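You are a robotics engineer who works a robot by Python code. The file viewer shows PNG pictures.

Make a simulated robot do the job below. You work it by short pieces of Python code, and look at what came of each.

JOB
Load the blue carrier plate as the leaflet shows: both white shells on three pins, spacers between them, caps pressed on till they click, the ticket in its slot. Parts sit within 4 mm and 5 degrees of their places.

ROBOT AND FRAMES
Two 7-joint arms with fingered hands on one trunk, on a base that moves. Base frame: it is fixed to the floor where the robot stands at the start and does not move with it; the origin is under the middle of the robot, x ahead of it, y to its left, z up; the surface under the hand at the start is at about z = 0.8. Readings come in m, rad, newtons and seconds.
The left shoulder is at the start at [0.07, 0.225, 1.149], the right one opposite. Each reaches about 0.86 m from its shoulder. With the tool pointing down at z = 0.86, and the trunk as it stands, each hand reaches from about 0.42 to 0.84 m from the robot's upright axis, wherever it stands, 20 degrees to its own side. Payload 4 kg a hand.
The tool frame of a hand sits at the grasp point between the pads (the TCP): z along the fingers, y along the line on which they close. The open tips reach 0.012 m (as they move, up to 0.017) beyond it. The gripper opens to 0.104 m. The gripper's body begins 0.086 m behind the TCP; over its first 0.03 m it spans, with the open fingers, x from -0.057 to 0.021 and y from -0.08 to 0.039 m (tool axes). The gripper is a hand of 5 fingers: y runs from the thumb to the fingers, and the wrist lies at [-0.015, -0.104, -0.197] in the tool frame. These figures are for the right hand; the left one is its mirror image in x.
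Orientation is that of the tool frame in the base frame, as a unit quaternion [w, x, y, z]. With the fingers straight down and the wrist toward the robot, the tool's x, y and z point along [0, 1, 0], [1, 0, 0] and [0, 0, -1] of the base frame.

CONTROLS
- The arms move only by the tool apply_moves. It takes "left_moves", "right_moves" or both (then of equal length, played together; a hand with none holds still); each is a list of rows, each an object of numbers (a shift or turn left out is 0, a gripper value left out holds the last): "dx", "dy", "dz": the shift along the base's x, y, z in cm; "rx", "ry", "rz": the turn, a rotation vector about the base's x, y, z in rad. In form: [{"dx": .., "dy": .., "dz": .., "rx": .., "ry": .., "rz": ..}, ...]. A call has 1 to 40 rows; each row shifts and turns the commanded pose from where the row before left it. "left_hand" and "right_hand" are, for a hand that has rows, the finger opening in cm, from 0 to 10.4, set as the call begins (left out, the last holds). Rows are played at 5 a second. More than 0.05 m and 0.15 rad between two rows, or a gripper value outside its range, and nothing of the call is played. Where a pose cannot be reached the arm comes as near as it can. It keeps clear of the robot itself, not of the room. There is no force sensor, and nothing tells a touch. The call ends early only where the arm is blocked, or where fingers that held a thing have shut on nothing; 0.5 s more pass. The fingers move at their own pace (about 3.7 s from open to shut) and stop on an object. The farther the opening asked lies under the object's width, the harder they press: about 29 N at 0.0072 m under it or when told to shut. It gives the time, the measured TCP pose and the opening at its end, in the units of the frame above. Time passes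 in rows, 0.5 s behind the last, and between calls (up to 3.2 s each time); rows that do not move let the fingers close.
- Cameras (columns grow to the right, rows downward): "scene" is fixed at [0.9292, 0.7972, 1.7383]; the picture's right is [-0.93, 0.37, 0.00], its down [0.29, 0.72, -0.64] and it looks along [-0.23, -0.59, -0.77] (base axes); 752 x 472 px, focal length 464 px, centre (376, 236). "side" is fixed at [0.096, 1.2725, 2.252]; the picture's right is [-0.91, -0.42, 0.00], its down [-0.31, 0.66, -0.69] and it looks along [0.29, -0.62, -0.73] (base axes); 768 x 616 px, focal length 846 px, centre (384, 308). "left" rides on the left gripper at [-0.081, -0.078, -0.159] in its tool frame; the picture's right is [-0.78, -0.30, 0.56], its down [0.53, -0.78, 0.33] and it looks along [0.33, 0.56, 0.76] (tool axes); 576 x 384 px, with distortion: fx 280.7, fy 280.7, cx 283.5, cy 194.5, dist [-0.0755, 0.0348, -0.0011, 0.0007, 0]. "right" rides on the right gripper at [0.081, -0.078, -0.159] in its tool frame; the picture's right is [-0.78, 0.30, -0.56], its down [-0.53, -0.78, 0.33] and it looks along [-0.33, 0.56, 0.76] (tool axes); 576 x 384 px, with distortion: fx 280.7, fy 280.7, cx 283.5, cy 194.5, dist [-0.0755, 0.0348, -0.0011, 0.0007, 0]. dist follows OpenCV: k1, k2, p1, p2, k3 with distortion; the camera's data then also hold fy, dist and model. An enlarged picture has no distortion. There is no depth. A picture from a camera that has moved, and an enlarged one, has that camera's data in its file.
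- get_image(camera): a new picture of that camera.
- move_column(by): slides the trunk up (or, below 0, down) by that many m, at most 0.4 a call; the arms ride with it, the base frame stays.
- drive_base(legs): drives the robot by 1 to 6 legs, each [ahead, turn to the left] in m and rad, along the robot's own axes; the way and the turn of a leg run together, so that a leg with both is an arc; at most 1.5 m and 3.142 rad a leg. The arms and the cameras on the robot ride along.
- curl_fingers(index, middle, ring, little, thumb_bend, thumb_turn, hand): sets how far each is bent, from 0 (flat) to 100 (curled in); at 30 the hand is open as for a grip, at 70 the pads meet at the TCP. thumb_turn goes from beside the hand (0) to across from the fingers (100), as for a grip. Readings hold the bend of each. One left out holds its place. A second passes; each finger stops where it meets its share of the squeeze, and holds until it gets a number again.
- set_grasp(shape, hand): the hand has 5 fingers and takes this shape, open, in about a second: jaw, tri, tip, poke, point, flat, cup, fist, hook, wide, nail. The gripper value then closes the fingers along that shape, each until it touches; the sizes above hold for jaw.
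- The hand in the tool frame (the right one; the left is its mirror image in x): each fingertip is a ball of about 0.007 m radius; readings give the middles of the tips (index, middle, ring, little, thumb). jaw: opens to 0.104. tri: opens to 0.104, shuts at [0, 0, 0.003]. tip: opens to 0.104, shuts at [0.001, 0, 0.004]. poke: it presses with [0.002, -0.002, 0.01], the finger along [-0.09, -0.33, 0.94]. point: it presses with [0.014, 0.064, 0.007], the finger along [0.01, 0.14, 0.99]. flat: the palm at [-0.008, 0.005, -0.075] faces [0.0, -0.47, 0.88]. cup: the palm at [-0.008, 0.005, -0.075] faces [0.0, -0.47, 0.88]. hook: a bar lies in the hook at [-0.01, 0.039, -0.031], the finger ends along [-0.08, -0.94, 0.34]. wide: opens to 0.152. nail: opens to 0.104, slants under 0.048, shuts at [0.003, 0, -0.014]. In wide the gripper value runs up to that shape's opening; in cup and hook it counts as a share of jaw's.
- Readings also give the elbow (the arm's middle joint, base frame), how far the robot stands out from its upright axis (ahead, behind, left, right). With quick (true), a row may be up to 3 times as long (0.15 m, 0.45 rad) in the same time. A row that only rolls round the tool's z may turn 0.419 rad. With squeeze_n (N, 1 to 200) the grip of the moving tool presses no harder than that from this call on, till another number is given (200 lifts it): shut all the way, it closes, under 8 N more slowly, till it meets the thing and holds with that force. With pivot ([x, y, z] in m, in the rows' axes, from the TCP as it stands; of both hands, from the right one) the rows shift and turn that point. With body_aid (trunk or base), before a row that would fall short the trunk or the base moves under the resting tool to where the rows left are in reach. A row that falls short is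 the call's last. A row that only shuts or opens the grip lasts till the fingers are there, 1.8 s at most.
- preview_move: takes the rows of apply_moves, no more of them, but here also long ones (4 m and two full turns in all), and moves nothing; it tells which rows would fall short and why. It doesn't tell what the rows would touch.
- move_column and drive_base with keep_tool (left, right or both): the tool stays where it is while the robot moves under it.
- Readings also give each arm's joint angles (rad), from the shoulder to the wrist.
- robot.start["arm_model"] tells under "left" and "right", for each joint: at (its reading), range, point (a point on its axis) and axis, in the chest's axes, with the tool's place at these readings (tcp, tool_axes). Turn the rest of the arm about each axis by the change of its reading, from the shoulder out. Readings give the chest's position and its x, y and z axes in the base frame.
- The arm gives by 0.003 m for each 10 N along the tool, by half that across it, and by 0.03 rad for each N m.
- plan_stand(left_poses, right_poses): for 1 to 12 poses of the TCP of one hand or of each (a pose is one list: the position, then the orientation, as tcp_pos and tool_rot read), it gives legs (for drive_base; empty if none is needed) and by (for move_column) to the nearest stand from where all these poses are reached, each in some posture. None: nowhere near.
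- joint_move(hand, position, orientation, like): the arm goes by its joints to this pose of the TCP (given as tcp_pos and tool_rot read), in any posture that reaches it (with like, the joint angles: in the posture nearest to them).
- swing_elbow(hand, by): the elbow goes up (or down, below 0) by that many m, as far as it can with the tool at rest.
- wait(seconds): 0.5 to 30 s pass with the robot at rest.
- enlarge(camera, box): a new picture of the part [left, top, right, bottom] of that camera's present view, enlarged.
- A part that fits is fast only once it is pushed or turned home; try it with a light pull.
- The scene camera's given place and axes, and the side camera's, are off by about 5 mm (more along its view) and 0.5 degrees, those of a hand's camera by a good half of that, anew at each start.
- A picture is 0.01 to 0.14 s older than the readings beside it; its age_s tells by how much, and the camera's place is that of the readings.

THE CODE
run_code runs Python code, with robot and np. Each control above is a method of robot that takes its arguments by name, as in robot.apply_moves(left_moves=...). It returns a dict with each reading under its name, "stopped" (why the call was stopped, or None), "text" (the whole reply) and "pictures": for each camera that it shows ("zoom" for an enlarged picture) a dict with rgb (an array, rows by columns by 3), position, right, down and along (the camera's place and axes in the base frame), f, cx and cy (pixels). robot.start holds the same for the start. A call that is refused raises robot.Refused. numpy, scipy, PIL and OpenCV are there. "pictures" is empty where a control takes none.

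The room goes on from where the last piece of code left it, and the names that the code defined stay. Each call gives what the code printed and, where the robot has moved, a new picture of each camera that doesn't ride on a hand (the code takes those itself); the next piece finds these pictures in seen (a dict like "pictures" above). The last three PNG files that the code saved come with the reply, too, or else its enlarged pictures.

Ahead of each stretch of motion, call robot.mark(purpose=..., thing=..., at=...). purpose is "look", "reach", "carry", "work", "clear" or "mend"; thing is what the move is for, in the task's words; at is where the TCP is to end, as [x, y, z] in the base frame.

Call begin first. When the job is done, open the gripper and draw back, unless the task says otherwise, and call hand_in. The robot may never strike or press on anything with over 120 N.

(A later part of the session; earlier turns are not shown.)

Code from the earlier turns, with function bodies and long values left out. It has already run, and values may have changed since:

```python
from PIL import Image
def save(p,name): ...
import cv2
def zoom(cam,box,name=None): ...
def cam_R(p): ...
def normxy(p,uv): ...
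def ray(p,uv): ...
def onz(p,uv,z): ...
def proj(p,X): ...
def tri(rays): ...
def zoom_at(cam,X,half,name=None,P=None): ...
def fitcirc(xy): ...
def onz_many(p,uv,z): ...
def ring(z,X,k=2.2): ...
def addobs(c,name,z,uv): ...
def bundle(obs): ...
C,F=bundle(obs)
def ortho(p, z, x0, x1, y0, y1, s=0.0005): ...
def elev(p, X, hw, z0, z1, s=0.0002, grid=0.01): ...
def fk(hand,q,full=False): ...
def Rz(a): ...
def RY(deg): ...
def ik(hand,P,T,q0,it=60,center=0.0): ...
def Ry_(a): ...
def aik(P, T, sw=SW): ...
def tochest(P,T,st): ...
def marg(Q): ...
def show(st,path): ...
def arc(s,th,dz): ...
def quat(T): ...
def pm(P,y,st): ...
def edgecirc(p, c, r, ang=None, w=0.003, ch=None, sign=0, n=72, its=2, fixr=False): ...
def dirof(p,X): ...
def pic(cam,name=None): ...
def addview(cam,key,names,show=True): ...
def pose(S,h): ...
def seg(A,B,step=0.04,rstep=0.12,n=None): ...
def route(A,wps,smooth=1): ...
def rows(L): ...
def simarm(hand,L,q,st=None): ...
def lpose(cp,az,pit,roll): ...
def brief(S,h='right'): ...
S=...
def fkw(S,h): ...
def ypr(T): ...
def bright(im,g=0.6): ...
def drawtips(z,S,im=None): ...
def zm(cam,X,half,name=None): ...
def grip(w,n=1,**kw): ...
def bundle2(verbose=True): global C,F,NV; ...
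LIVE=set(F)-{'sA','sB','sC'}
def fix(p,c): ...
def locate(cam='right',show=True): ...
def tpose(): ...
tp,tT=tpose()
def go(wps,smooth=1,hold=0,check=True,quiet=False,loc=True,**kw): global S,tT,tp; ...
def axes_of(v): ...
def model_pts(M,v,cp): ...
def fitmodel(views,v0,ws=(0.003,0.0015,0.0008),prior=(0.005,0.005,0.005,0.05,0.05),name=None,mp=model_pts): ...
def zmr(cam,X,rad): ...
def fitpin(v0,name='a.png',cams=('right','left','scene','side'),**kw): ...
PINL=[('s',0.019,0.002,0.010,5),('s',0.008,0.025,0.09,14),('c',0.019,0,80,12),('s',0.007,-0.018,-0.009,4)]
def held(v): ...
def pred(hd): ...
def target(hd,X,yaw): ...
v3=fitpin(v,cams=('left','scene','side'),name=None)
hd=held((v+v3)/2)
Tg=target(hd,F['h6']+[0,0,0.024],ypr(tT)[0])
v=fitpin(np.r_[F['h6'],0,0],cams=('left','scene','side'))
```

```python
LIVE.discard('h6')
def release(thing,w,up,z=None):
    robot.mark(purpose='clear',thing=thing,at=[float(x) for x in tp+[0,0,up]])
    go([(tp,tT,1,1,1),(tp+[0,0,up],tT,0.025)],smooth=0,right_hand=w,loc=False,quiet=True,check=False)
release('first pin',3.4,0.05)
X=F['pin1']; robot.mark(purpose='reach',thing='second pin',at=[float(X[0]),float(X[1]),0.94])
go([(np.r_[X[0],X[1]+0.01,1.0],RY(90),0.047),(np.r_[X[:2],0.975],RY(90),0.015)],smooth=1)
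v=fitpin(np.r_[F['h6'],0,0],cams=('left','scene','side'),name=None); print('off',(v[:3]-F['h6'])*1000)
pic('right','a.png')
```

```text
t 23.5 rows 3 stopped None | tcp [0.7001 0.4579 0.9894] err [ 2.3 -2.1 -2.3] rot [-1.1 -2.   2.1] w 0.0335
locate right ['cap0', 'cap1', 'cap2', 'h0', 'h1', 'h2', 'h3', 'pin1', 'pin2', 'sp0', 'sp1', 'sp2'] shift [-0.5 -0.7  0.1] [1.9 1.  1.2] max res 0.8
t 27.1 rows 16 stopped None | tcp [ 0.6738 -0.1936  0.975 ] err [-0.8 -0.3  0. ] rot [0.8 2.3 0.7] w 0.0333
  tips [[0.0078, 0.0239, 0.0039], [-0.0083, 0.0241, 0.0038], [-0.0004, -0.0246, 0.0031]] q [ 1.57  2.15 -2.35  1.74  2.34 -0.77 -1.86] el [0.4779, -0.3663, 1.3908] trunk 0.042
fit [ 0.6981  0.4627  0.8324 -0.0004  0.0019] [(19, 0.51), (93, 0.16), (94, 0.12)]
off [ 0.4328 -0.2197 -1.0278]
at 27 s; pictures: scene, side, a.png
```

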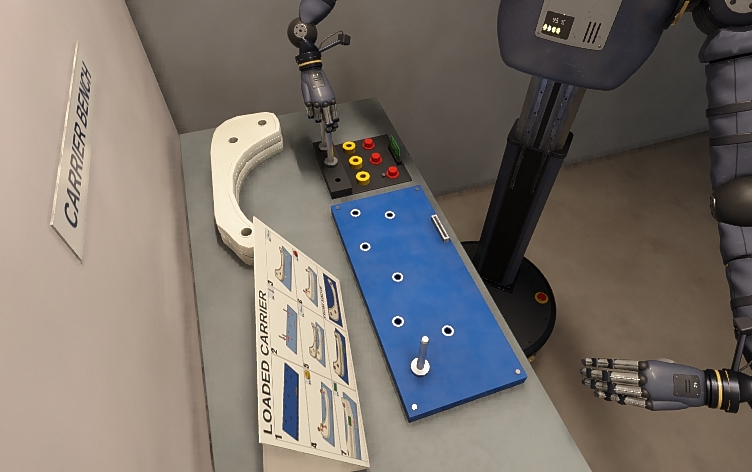

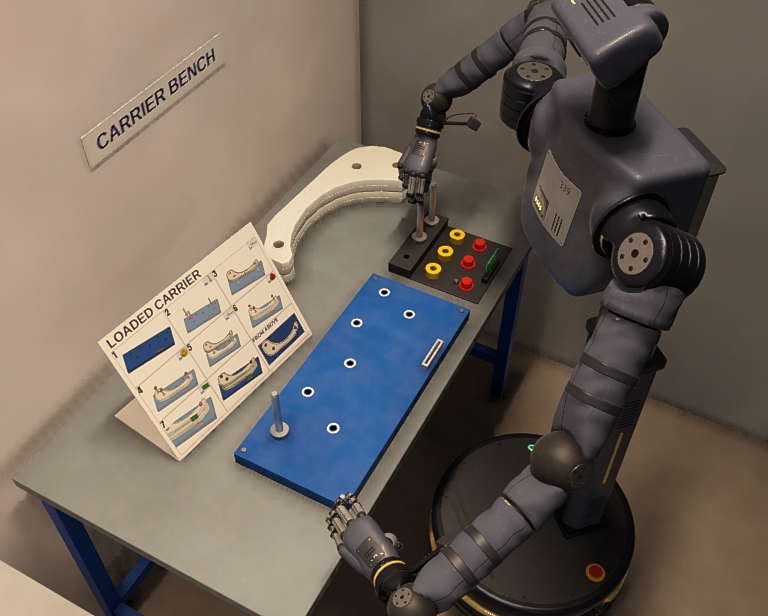

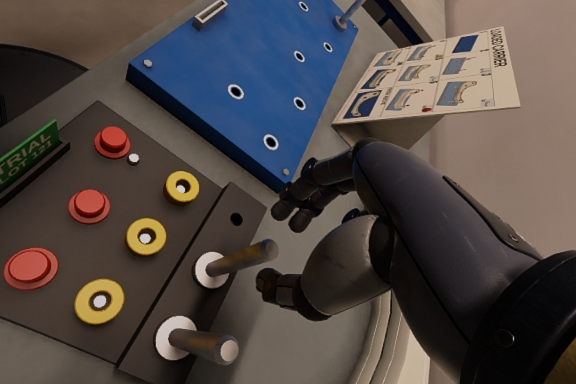

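```python
def fl(x): return [round(float(a),4) for a in x]
def takepin(n,h,thing):
    global hd,v
    X=F[n]; go([(np.r_[X[0],X[1]-0.001,0.939],RY(90),0.018)],smooth=0,quiet=True)
    e=tT.T@(X-tp); print('pin top in tool',e)
    assert abs(e[0])<0.0025 and abs(e[1]-0.001)<0.003
    LIVE.discard(n); grip(0,squeeze_n=15); assert 0.006<S['right_gripper_width']<0.014
    hd=held(np.r_[X-[0,0,0.131],0,0])
    robot.mark(purpose='carry',thing=thing,at=fl(F[h]+[0,0,hd[0][2]]))
    Tg=target(hd,F[h]+[0,0,0.033],90)
    go([(tp+[0,0,0.03],tT,0.01),(tp+[0,0,0.052],tT,0.022),(Tg[0]+[0,-0.01,0.022],Tg[1],0.046),(Tg[0],Tg[1],0.012)],smooth=1)
    locate('left',False); v=fitpin(pred(hd),ws=(0.005,0.003,0.0015,0.0008)); print(held(v),hd); print('tip off',(v[:3]-0.024*axes_of(v)-F[h])*1000)
takepin('pin1','h5','second pin')
```

```text
t 28.2 rows 3 stopped None | tcp [ 0.6731 -0.1928  0.939 ] err [-1.6  1.4 -0. ] rot [-0.3  1.9  1. ] w 0.0333
pin top in tool [-0.0015 -0.0004 -0.0234]
locate right ['cap0', 'cap1', 'h0', 'h1', 'h2', 'h3', 'sp0', 'sp1', 'sp2'] shift [-1.2 -1.3 -0.8] [-0.  -1.  -0.8] max res 0.5
t 30.3 rows 1 stopped None | tcp [ 0.6732 -0.1928  0.9386] err [ 0.1  0.1 -0.4] rot [-0.4  0.2 -0.5] w 0.0091
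  tips [[0.0091, 0.0081, 0.0044], [-0.0101, 0.0101, 0.003], [-0.0001, -0.0132, 0.003]] q [ 1.7   2.11 -2.52  1.66  2.36 -0.73 -1.92] el [0.4896, -0.3591, 1.3635] trunk 0.042
locate right ['h4'] shift [-0.3  0.9 -0.1] [0.3 0.  0. ] max res 0.1
t 34.8 rows 20 stopped None | tcp [0.6033 0.4097 0.9735] err [-0.8  1.8 -0.2] rot [-5.  -0.4  0.8] w 0.0083
  tips [[0.0085, 0.0075, 0.0039], [-0.0081, 0.0105, 0.0045], [0.0001, -0.0129, 0.0016]] q [ 1.14  0.53 -1.72  1.64  0.8  -0.67  0.59] el [0.7099, 0.0272, 1.2758] trunk 0.042
fit [0.6038 0.4045 0.8676 0.0052 0.0468] [(88, 0.18), (54, 0.24), (86, 0.23), (84, 0.27)]
(array([-0.0007, -0.0046,  0.1059]), array([-0.0035,  0.0411, -0.9992])) (array([-0.0017, -0.0004,  0.1072]), array([ 0.0021, -0.0007, -1.    ]))
tip off [-1.8827 -3.9567 10.1803]
at 35 s; pictures: scene, side, a.png
```

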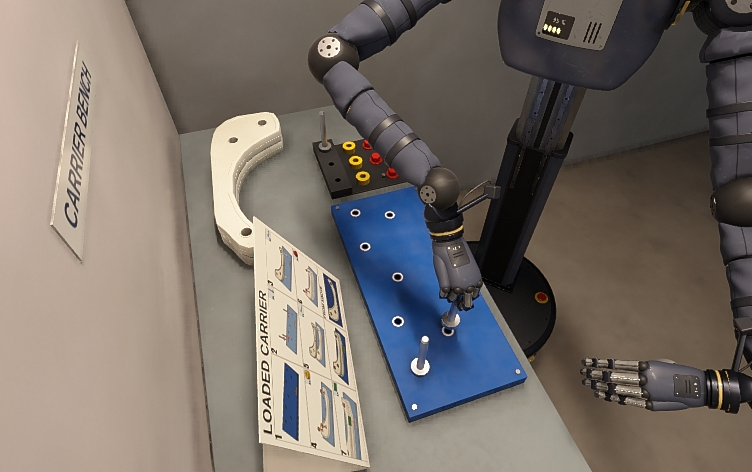

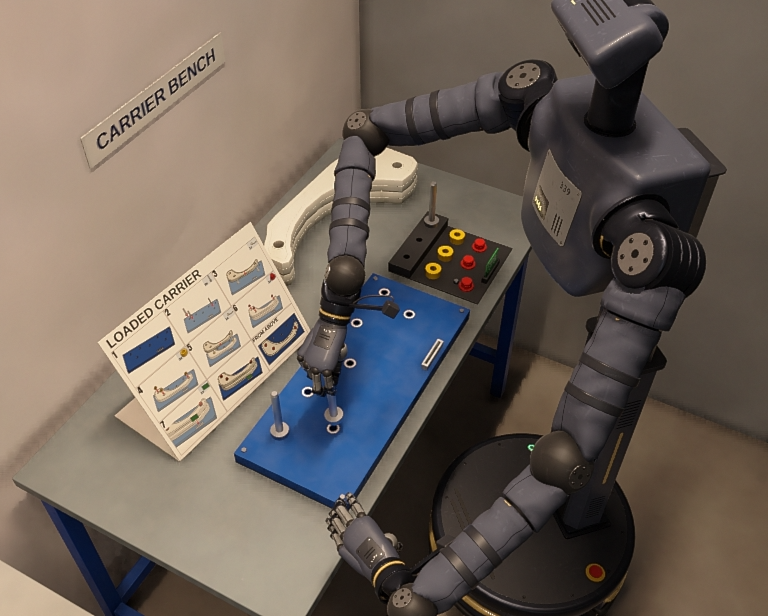

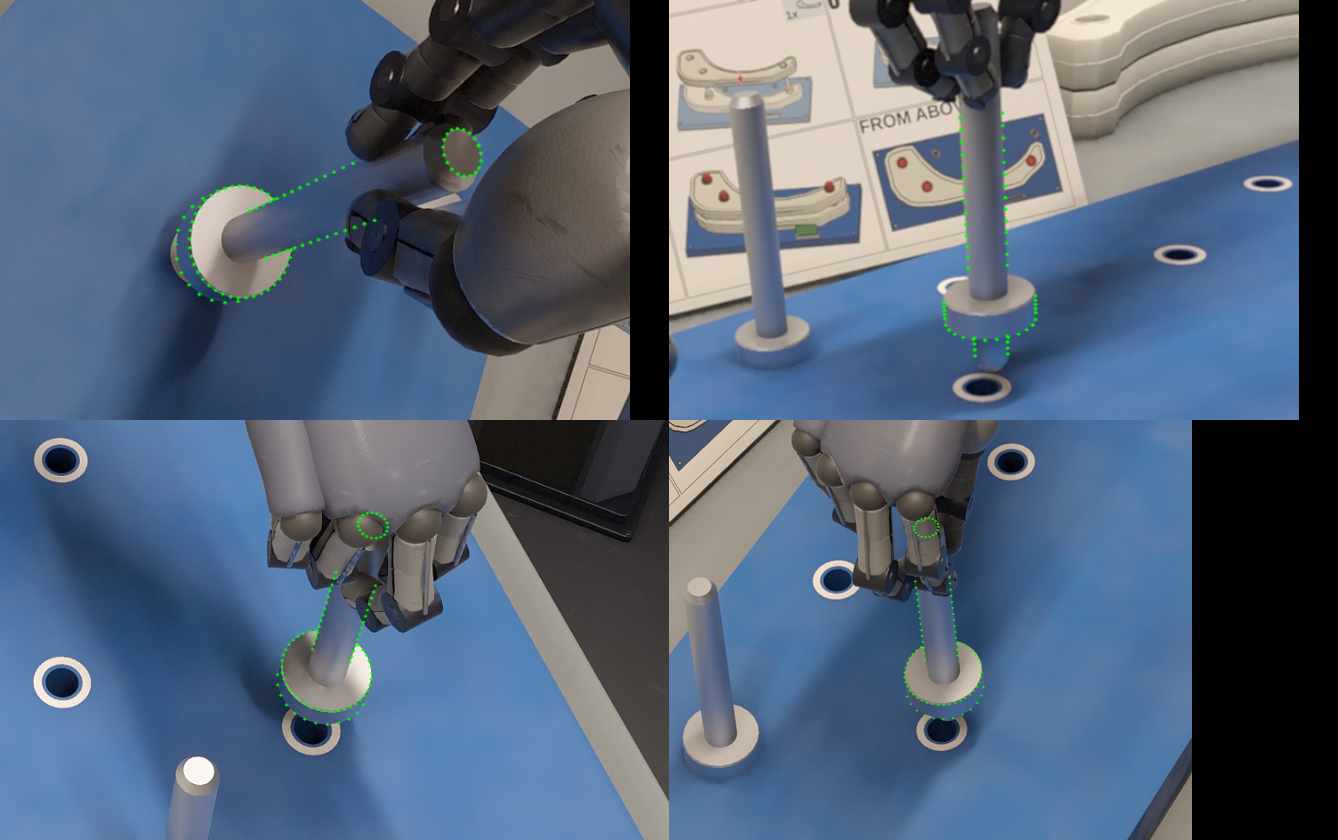

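```python
def mouth(h):
    global hd,v
    hd=held(v); Tg=target(hd,F[h]+[0,0,0.0255],ypr(tT)[0])
    go([(Tg[0]+[0,0,0.004],Tg[1]),Tg],smooth=0,quiet=True)
    locate('left',False); v=fitpin(pred(hd)); off=v[:3]-0.024*axes_of(v)-F[h]; print('tip off',off*1000); return off
def pushin(h,off):
    global v
    robot.mark(purpose='work',thing='pin into its hole',at=fl(tp-[off[0],off[1],off[2]+0.024]))
    d=-0.85*off; d[2]=0
    go([(tp+d+[0,0,-off[2]-0.001],tT),(tp+d+[0,0,-off[2]-0.008],tT,0.004),(tp+d+[0,0,-off[2]-0.027],tT,0.0065)],smooth=0,quiet=True)
    LIVE.discard(h); locate('left',False); v=fitpin(np.r_[F[h],0,0]); print('off',(v[:3]-F[h])*1000,held(v))
off=mouth('h5')
if np.hypot(*off[:2])<0.002 and np.hypot(*v[3:])<0.015: pushin('h5',off)
```

```text
t 35.7 rows 2 stopped None | tcp [0.6045 0.4071 0.966 ] err [ 0.  -0.4  1. ] rot [-0.5 -2.   1.6] w 0.0083
fit [ 0.6059  0.4069  0.8597 -0.0015  0.0026] [(93, 0.13), (52, 0.23), (87, 0.2), (85, 0.19)]
tip off [ 0.3688 -0.5278  2.2772]
t 37.2 rows 6 stopped None | tcp [0.6035 0.4083 0.9392] err [-0.7  0.8  2.5] rot [ 1.  -0.8 -2. ] w 0.0092
fit [ 0.6056  0.4077  0.833  -0.0122  0.0021] [(91, 0.24), (45, 0.19), (83, 0.24), (86, 0.19)]
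off [ 0.0655  0.3383 -0.4891] (array([-0.0015, -0.0051,  0.1062]), array([ 0.0059,  0.0437, -0.999 ]))
at 37 s; pictures: scene, side, a.png
```

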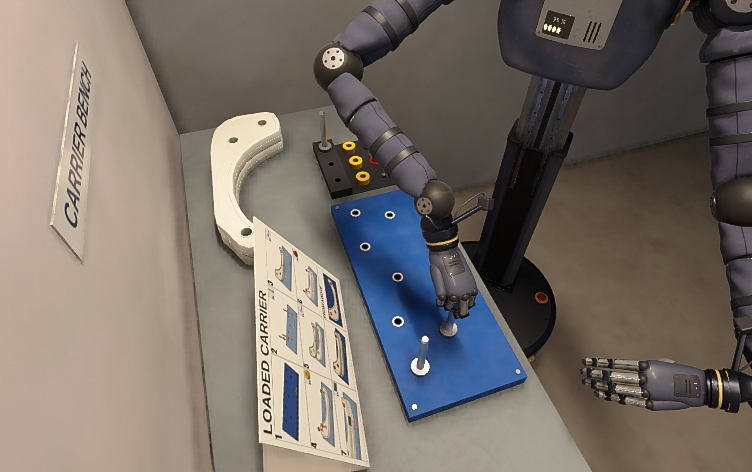

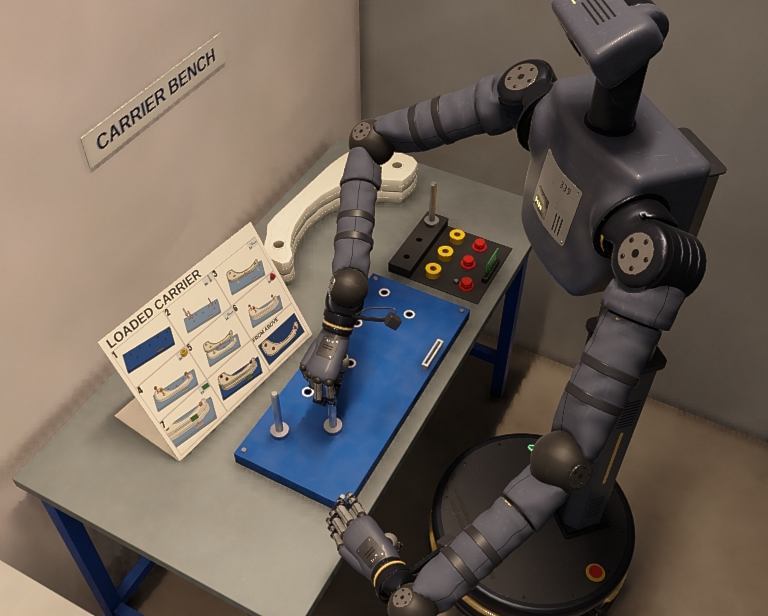

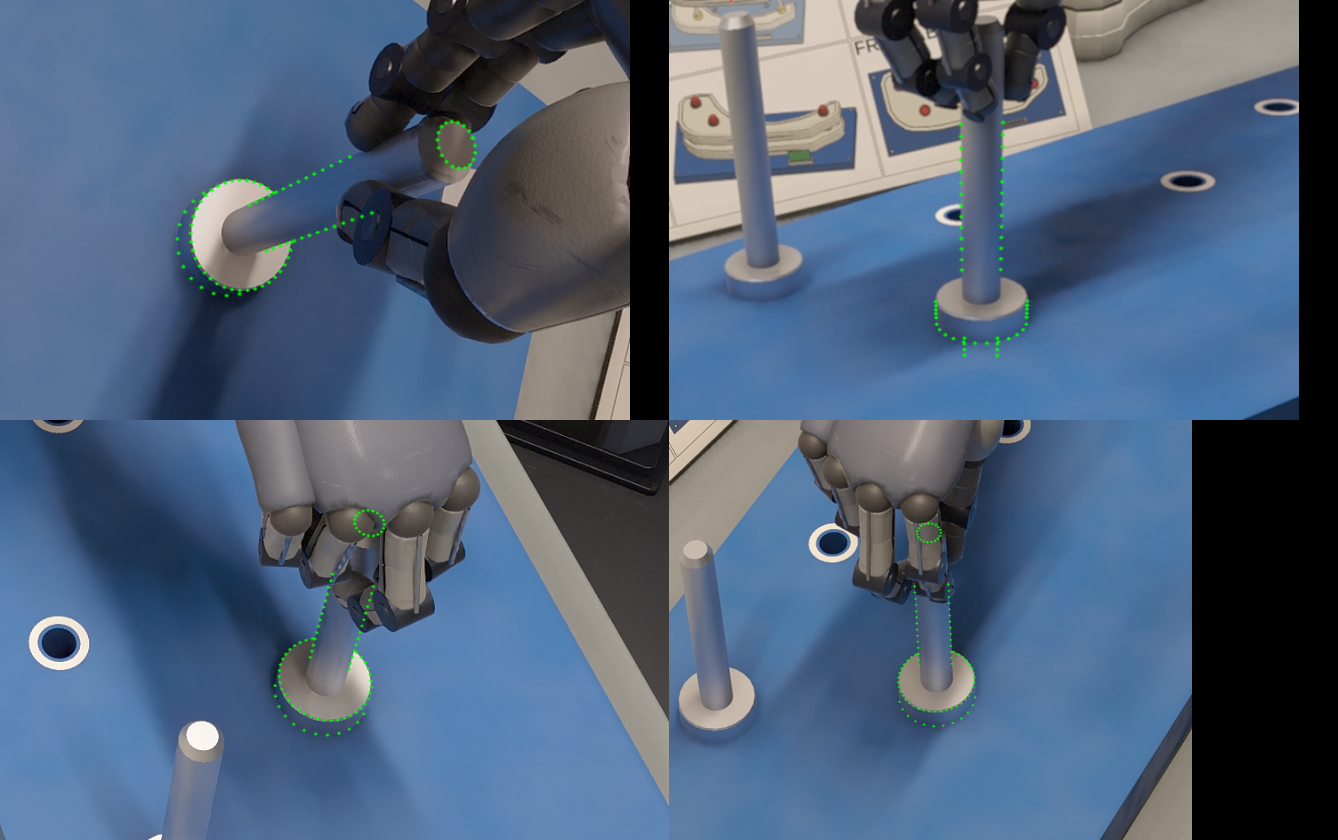

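```python
release('second pin',3.4,0.05)
X=F['pin2']; robot.mark(purpose='reach',thing='third pin',at=[float(X[0]),float(X[1]),0.94])
go([(np.r_[X[0]+0.001,X[1]+0.01,1.0],RY(90),0.047),(np.r_[X[0]+0.001,X[1]-0.001,0.975],RY(90),0.015)],smooth=1)
L=route(tpose(),[(np.r_[X[:2],0.939],RY(90)),(np.r_[X[:2],0.992],RY(90)),(F['h1']+[0,0,0.163],RY(90)),(F['h1']+[0,0,0.1],RY(90))])
t=robot.preview_move(right_moves=rows(L))['text']; print(t)
if t.startswith('every'): takepin('pin2','h1','third pin')
```

```text
t 39.1 rows 3 stopped None | tcp [0.6039 0.4063 0.9897] err [ 0.4 -2.1  0.4] rot [-2.1 -0.4  0.6] w 0.0328
locate right ['cap0', 'cap1', 'cap2', 'h0', 'h1', 'h2', 'h3', 'pin2', 'sp0', 'sp1', 'sp2'] shift [ 1.3 -0.5 -0.7] [-0.6 -0.2 -0. ] max res 0.6
t 43.3 rows 17 stopped None | tcp [ 0.6731 -0.2664  0.9708] err [ 1.  -2.1 -4.2] rot [5.1 3.1 2.5] w 0.0328
  tips [[0.0093, 0.0235, 0.0041], [-0.0087, 0.0237, 0.004], [0.0003, -0.0251, 0.0028]] q [ 1.61  2.19 -2.37  1.52  2.43 -0.95 -2.06] el [0.4647, -0.3651, 1.386] trunk 0.042
every row is in reach
right fingertips at the last pose, as now bent (base frame): [[0.584, 0.078, 0.931], [0.602, 0.078, 0.931], [0.618, 0.048, 0.991], [0.63, 0.047, 0.997], [0.593, 0.029, 0.932]]
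t 44.5 rows 2 stopped None | tcp [ 0.6729 -0.2637  0.9397] err [1.8 0.6 0.7] rot [-7.1 -0.7  1.5] w 0.0328
pin top in tool [ 0.0018  0.0002 -0.0227]
locate right ['cap0', 'cap1', 'cap2', 'h0', 'h1', 'h2', 'h3', 'sp0', 'sp1', 'sp2'] shift [ 0.3 -0.1  0.8] [-0.9 -0.9  0.1] max res 0.8
t 46.2 rows 1 stopped None | tcp [ 0.6728 -0.2633  0.9399] err [-0.1  0.4  0.2] rot [ 5.6  1.4 -0.1] w 0.0021
  tips [[0.0098, 0.0108, 0.0047], [-0.0086, 0.0073, 0.005], [-0.0001, -0.012, 0.0029]] q [ 1.76  2.19 -2.49  1.46  2.37 -0.94 -2.06] el [0.4675, -0.3624, 1.3529] trunk 0.042
Traceback (most recent call last):
  File "code38", line 7, in <module>
    if t.startswith('every'): takepin('pin2','h1','third pin')
                              ~~~~~~~^^^^^^^^^^^^^^^^^^^^^^^^^
  File "code36", line 8, in takepin
    LIVE.discard(n); grip(0,squeeze_n=15); assert 0.006<S['right_gripper_width']<0.014
                                                  ^^^^^^^^^^^^^^^^^^^^^^^^^^^^^^^^^^^^
AssertionError
at 46 s; pictures: scene, side, 568_zoom.png, 569_zoom.png, 570_zoom.png
```

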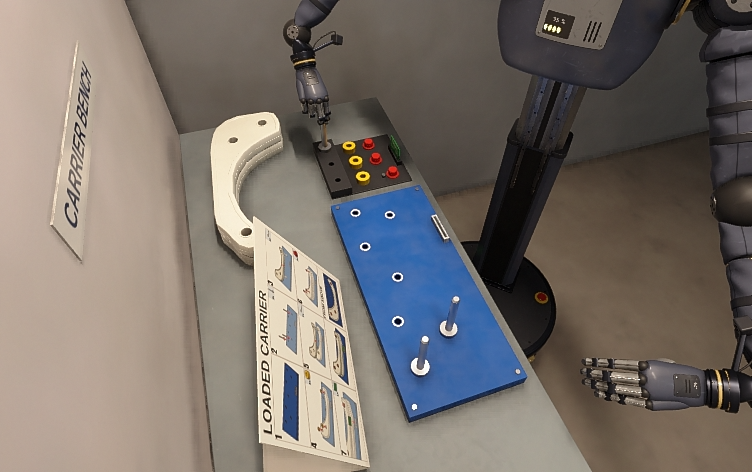

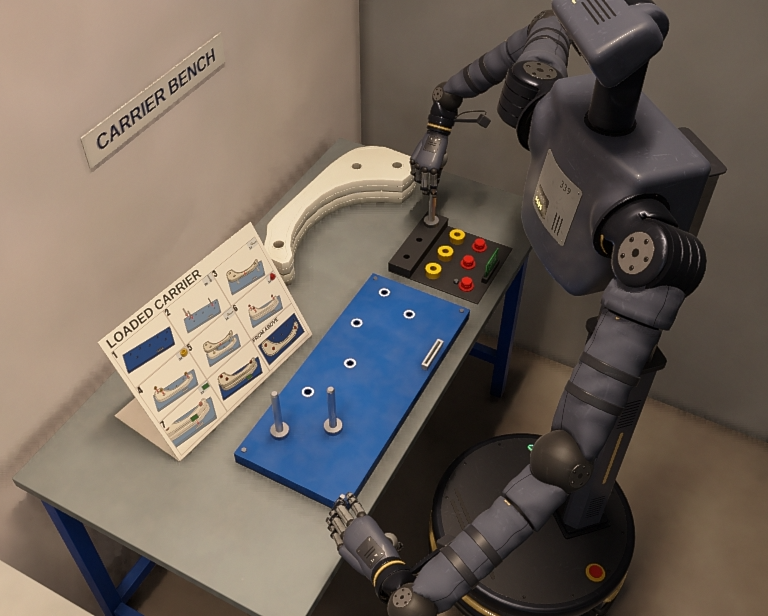

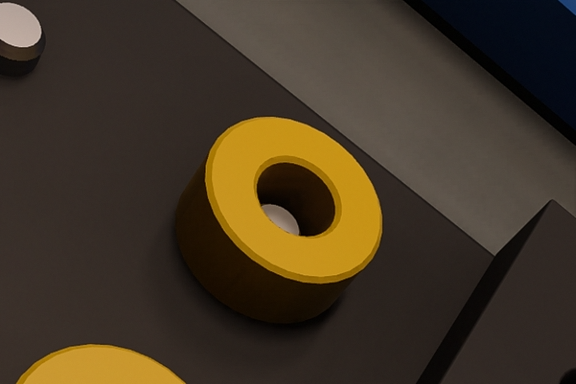

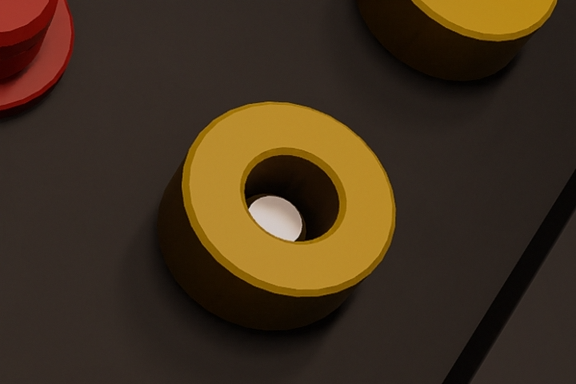

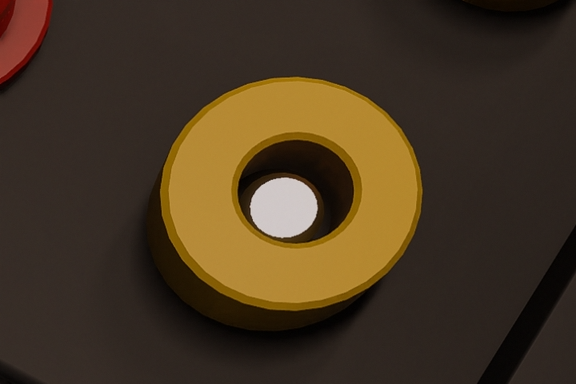

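```python
print(S['right_bend'])
Image.fromarray(drawtips(zm('right',tp,50),S)).save('b.png')
locate('left',False); v=fitpin(np.r_[F['pin2']-[0,0,0.131],0,0]); print(held(v))
```

```text
[65.0, 70.0, 98.0, 99.0, 68.0, 100.0]
fit [ 0.6717 -0.2627  0.8316 -0.0109  0.0041] [(91, 0.12), (47, 0.19), (79, 0.25), (76, 0.24)]
(array([0.001 , 0.0007, 0.1083]), array([ 0.0115,  0.0026, -0.9999]))
at 46 s; pictures: b.png, a.png
```

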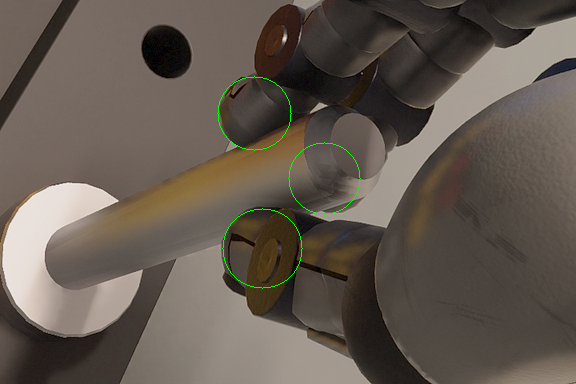

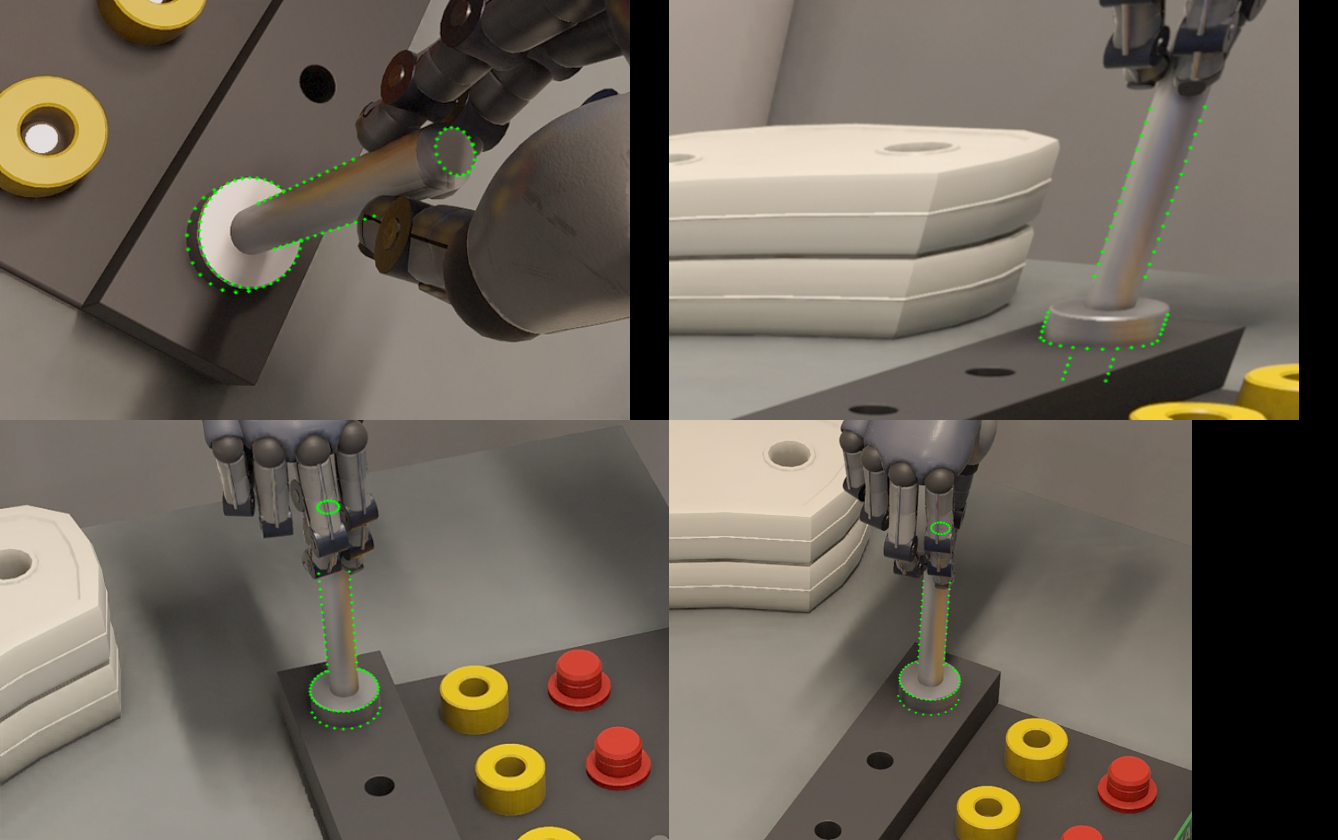

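```python
hd=held(v); robot.mark(purpose='carry',thing='third pin',at=fl(F['h1']+[0,0,hd[0][2]]))
go([(tp+[0,0,0.03],tT,0.01),(tp+[0,0,0.048],tT,0.022)],smooth=0)
locate('left',False); v=fitpin(pred(hd),ws=(0.005,0.003,0.0015,0.0008)); print(held(v),hd)
```

```text
locate right ['cap0', 'cap1', 'cap2', 'h0', 'h1', 'h2', 'h3', 'sp0', 'sp1', 'sp2'] shift [-0.4 -0.4 -0.9] [ 0.1 -0.6 -1.1] max res 0.6
t 47.5 rows 4 stopped None | tcp [ 0.6703 -0.2642  0.9897] err [-2.5 -0.9  1.7] rot [-1.4 -0.2  0.7] w 0.0021
  tips [[0.0098, 0.0108, 0.0047], [-0.0087, 0.0065, 0.0035], [-0.0001, -0.0112, 0.0035]] q [ 1.59  2.24 -2.29  1.58  2.35 -0.98 -1.98] el [0.4477, -0.3697, 1.3885] trunk 0.042
fit [ 0.6703 -0.2688  0.8819 -0.0221  0.0552] [(93, 0.14), (56, 0.1), (52, 0.44), (75, 0.18)]
(array([-0.0001, -0.0043,  0.1078]), array([ 0.0225,  0.0523, -0.9984])) (array([0.001 , 0.0007, 0.1083]), array([ 0.0115,  0.0026, -0.9999]))
at 47 s; pictures: scene, side, a.png
```

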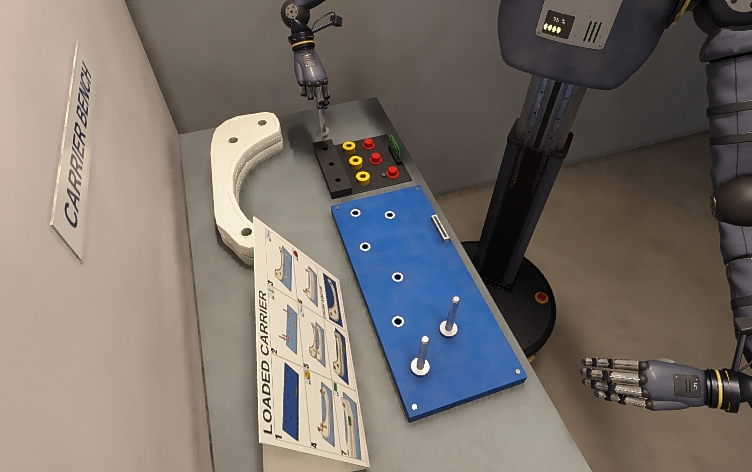

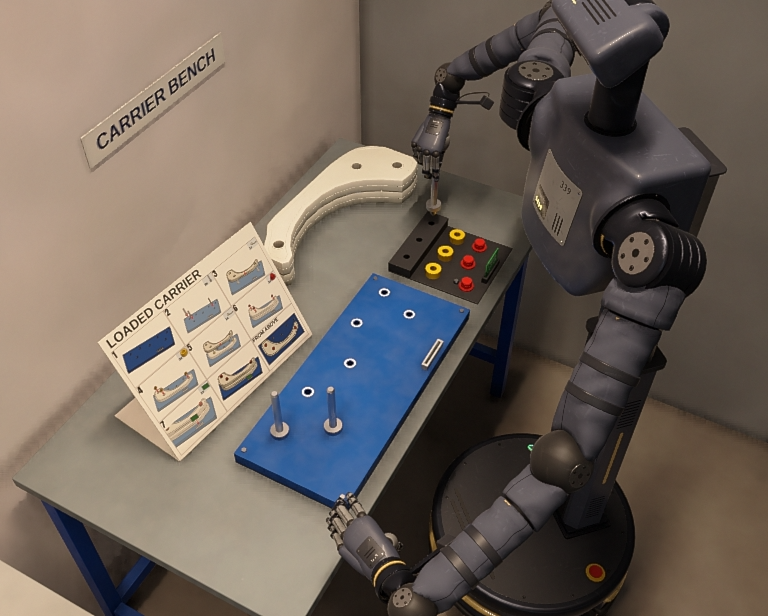

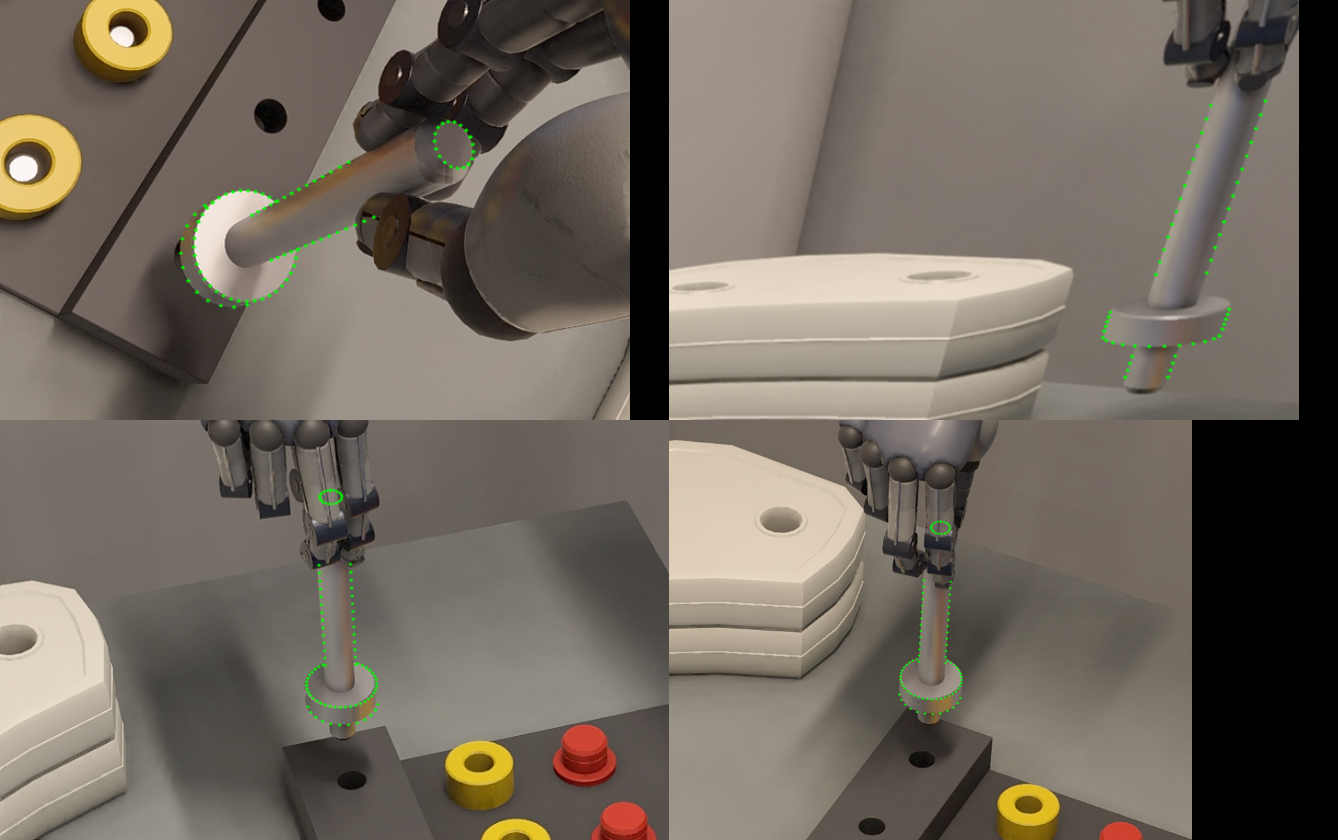

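```python
hd=held(v); Tg=target(hd,F['h1']+[0,0,0.031],90)
go([(Tg[0]+[0,-0.005,0.022],Tg[1],0.04),(Tg[0],Tg[1],0.012)],smooth=1)
locate('left',False); v=fitpin(pred(hd)); off=v[:3]-0.024*axes_of(v)-F['h1']; print('tip off',off*1000,held(v))
if np.hypot(*off[:2])>0.0012 or np.hypot(*v[3:])>0.012: off=mouth('h1')
if np.hypot(*off[:2])<0.002 and np.hypot(*v[3:])<0.015: pushin('h1',off)
```

```text
locate right ['h0', 'h4'] shift [-0.5  0.7 -0.1] [0.2 0.1 0.3] max res 0.1
t 50.6 rows 10 stopped None | tcp [0.5955 0.0519 0.9702] err [-0.4  1.5 -2.1] rot [ 2.3  1.7 -1.7] w 0.0013
  tips [[0.0087, 0.0117, 0.0061], [-0.0092, 0.0047, 0.0039], [0.0007, -0.0095, 0.0031]] q [ 1.51  1.56 -2.58  2.23 -0.03 -0.15  0.92] el [0.6415, -0.2712, 1.3872] trunk 0.042
fit [ 0.5946  0.0512  0.8619 -0.02    0.0289] [(92, 0.15), (54, 0.19), (77, 0.41), (86, 0.19)]
tip off [ 1.4823 -1.2289  4.4322] (array([-0.0017, -0.0066,  0.1082]), array([ 0.0441,  0.0833, -0.9955]))
t 51.6 rows 2 stopped None | tcp [0.5965 0.0491 0.9682] err [-0.1 -0.1  1. ] rot [-4.9 -0.1  2.5] w 0.002
fit [ 0.5936  0.0499  0.8602 -0.0008  0.0155] [(91, 0.13), (53, 0.28), (81, 0.17), (89, 0.22)]
tip off [ 0.0405 -2.2114  2.7571]
at 52 s; pictures: scene, side, a.png
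```

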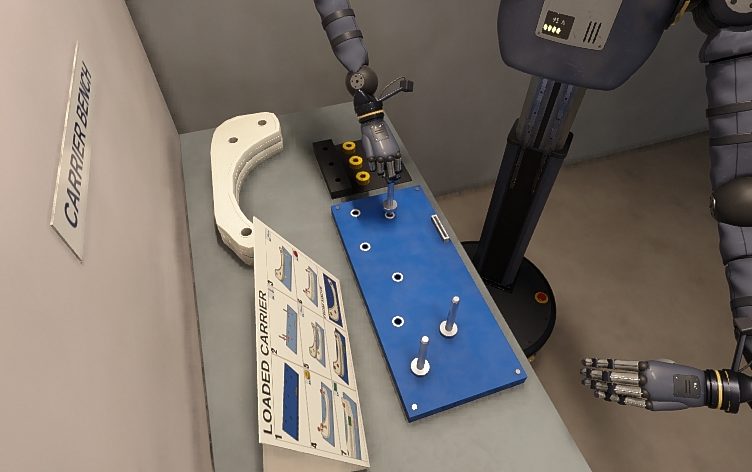

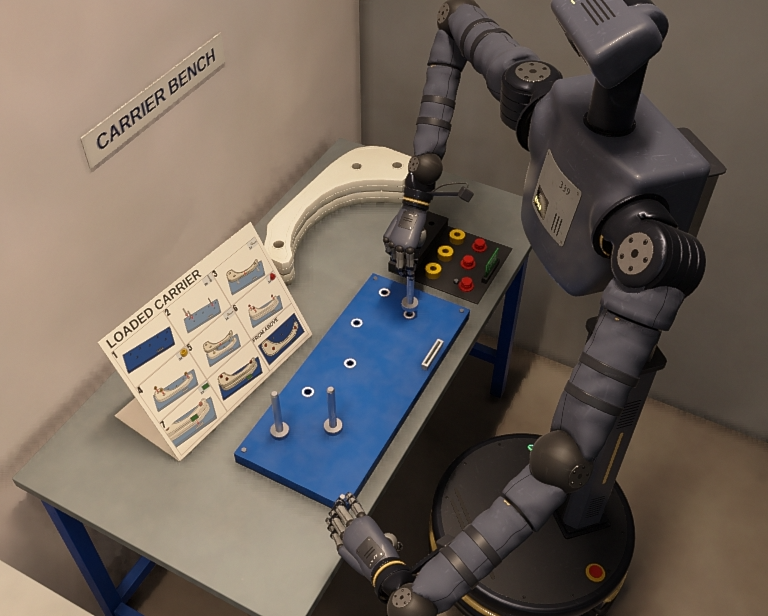

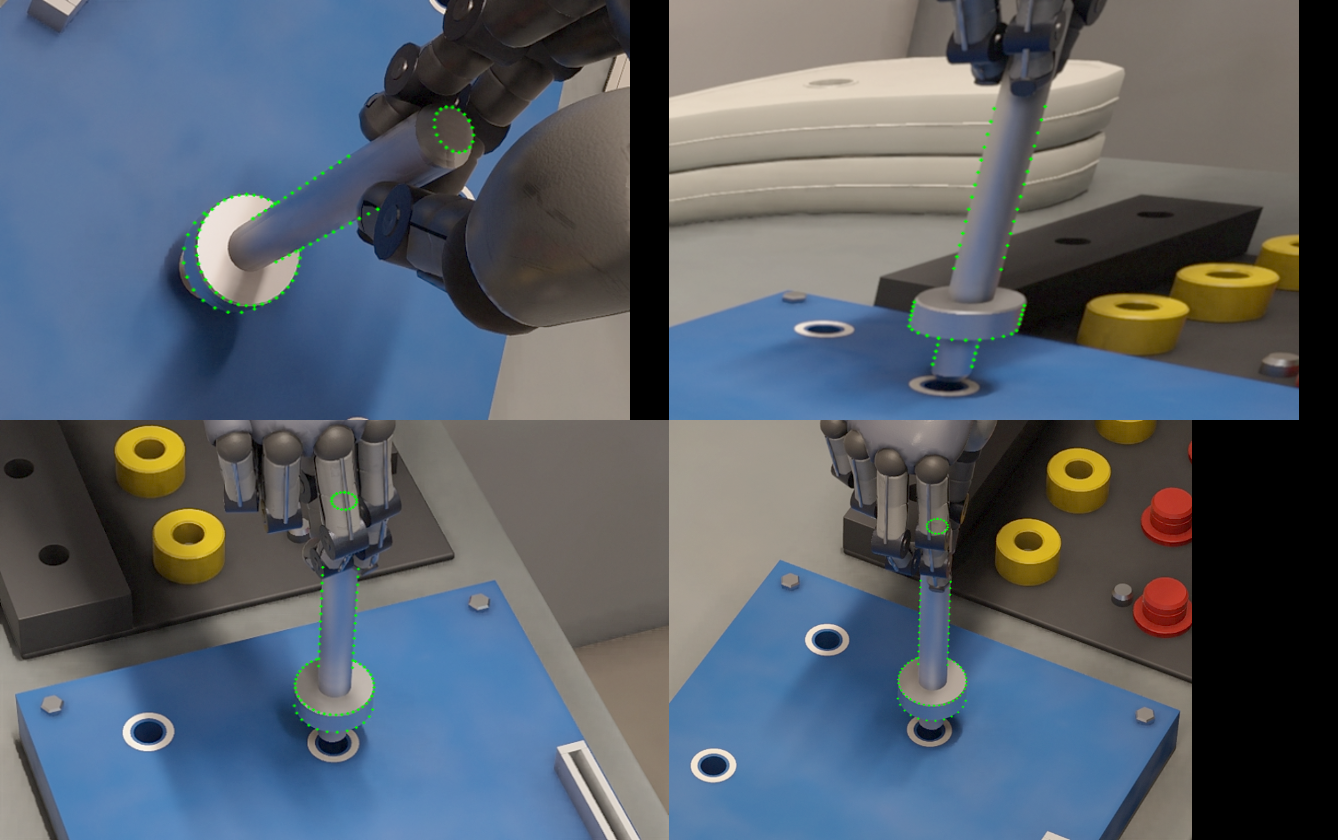

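```python
hd=held(v); Tg=target(hd,F['h1']+[0,0.0003,0.0255],ypr(tT)[0])
robot.mark(purpose='work',thing='third pin into its hole',at=fl(Tg[0]-[0,0,0.0255]))
go([Tg,(Tg[0]+[0,0,-0.003],Tg[1]),(Tg[0]+[0,0,-0.013],Tg[1],0.005)],smooth=0,quiet=True)
locate('left',False); v=fitpin(pred(hd)); print('off',(v[:3]-F['h1'])*1000,held(v))
```

```text
t 53.1 rows 4 stopped None | tcp [0.5969 0.0499 0.9545] err [0.3 0.3 0.6] rot [ 4.1 -0.5  2.7] w 0.0028
fit [0.5936 0.052  0.8467 0.0064 0.002 ] [(91, 0.1), (53, 0.21), (83, 0.19), (85, 0.24)]
off [ 0.0159  0.2999 13.2415] (array([-0.0014, -0.0085,  0.1076]), array([ 0.0377,  0.0996, -0.9943]))
at 53 s; pictures: scene, side, a.png
```

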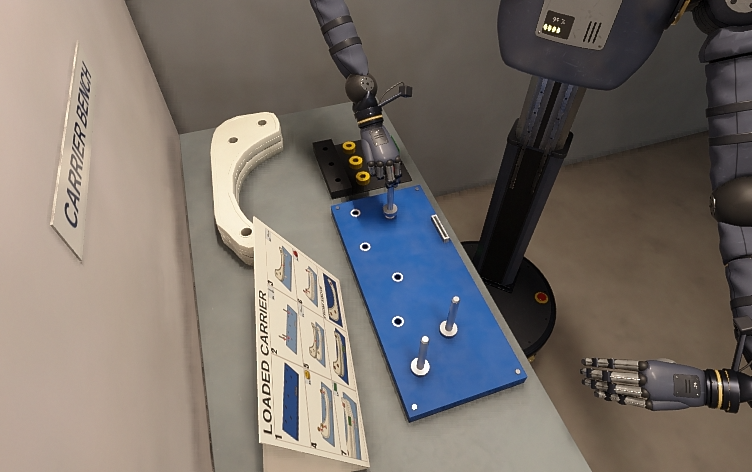

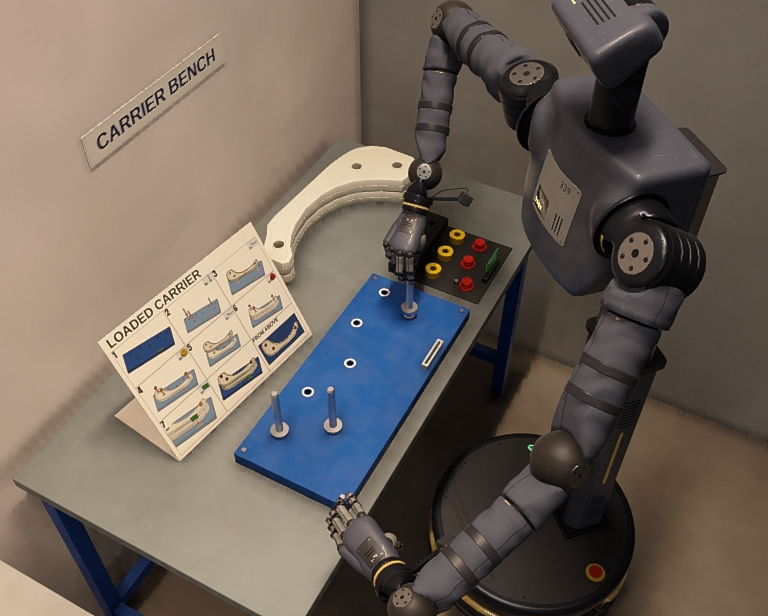

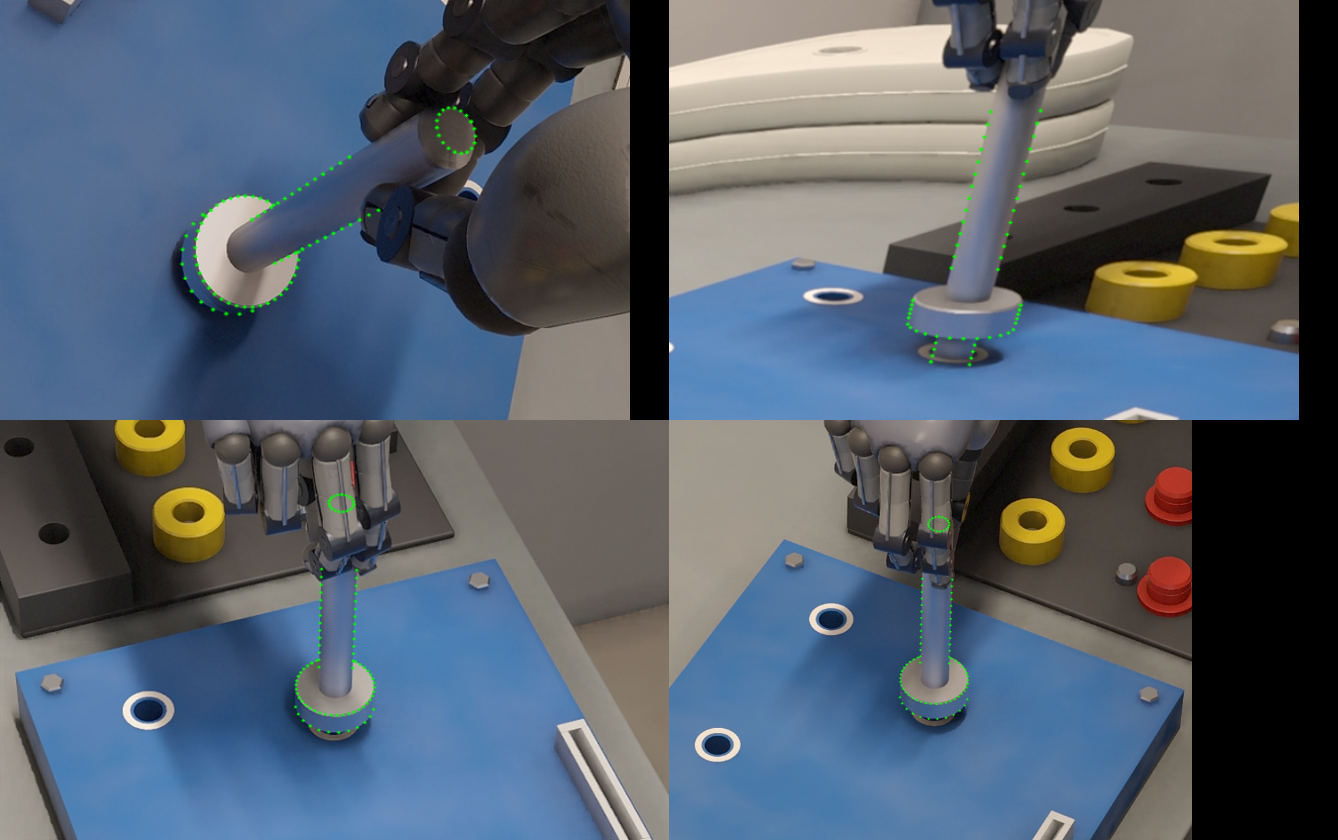

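```python
go([(tp+[-0.0005,-0.0002,-0.016],tT,0.0055)],smooth=0,quiet=True); LIVE.discard('h1')
locate('left',False); v=fitpin(np.r_[F['h1'],0,0]); print('off',(v[:3]-F['h1'])*1000)
if v[2]-F['h1'][2]<0.0007: release('third pin',3.4,0.055)
# shell outline in the present calibration
zA=fix(zoom('scene',[190,100,300,275]),'scene'); zB=fix(zoom('side',[255,135,430,290]),'side')
Z=F['sB'][2]-0.0012
im=np.vstack([ortho(z,Z,0.86,1.04,-0.38,-0.05,0.0003) for z in(zA,zB)])
for k in(0,1):
    for x in np.arange(0.88,1.03,0.02): r=int(k*im.shape[0]/2+(1.04-x)/0.0003); cv2.line(im,(0,r),(im.shape[1],r),(0,160,255),1); cv2.putText(im,'%.2f'%x,(0,r-2),0,0.45,(0,0,255),1)
for y in np.arange(-0.36,-0.05,0.02): c=int((-0.05-y)/0.0003); cv2.line(im,(c,0),(c,im.shape[0]),(0,160,255),1); cv2.putText(im,'%.2f'%y,(c+1,12),0,0.45,(255,255,255),1)
Image.fromarray(im).save('b.png')
```

```text
t 54.0 rows 3 stopped None | tcp [0.5965 0.0498 0.9397] err [0.1 0.  1.1] rot [ 3.4 -1.4 -0.7] w 0.0033
fit [ 0.594   0.0521  0.833  -0.0026 -0.0039] [(92, 0.16), (45, 0.25), (76, 0.15), (87, 0.26)]
off [ 0.3949  0.3702 -0.472 ]
t 56.6 rows 4 stopped None | tcp [0.5954 0.0504 0.9939] err [-1.2  0.6 -0.8] rot [-2.2 -1.2 -1.7] w 0.0343
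at 57 s; pictures: scene, side, a.png, b.png
```

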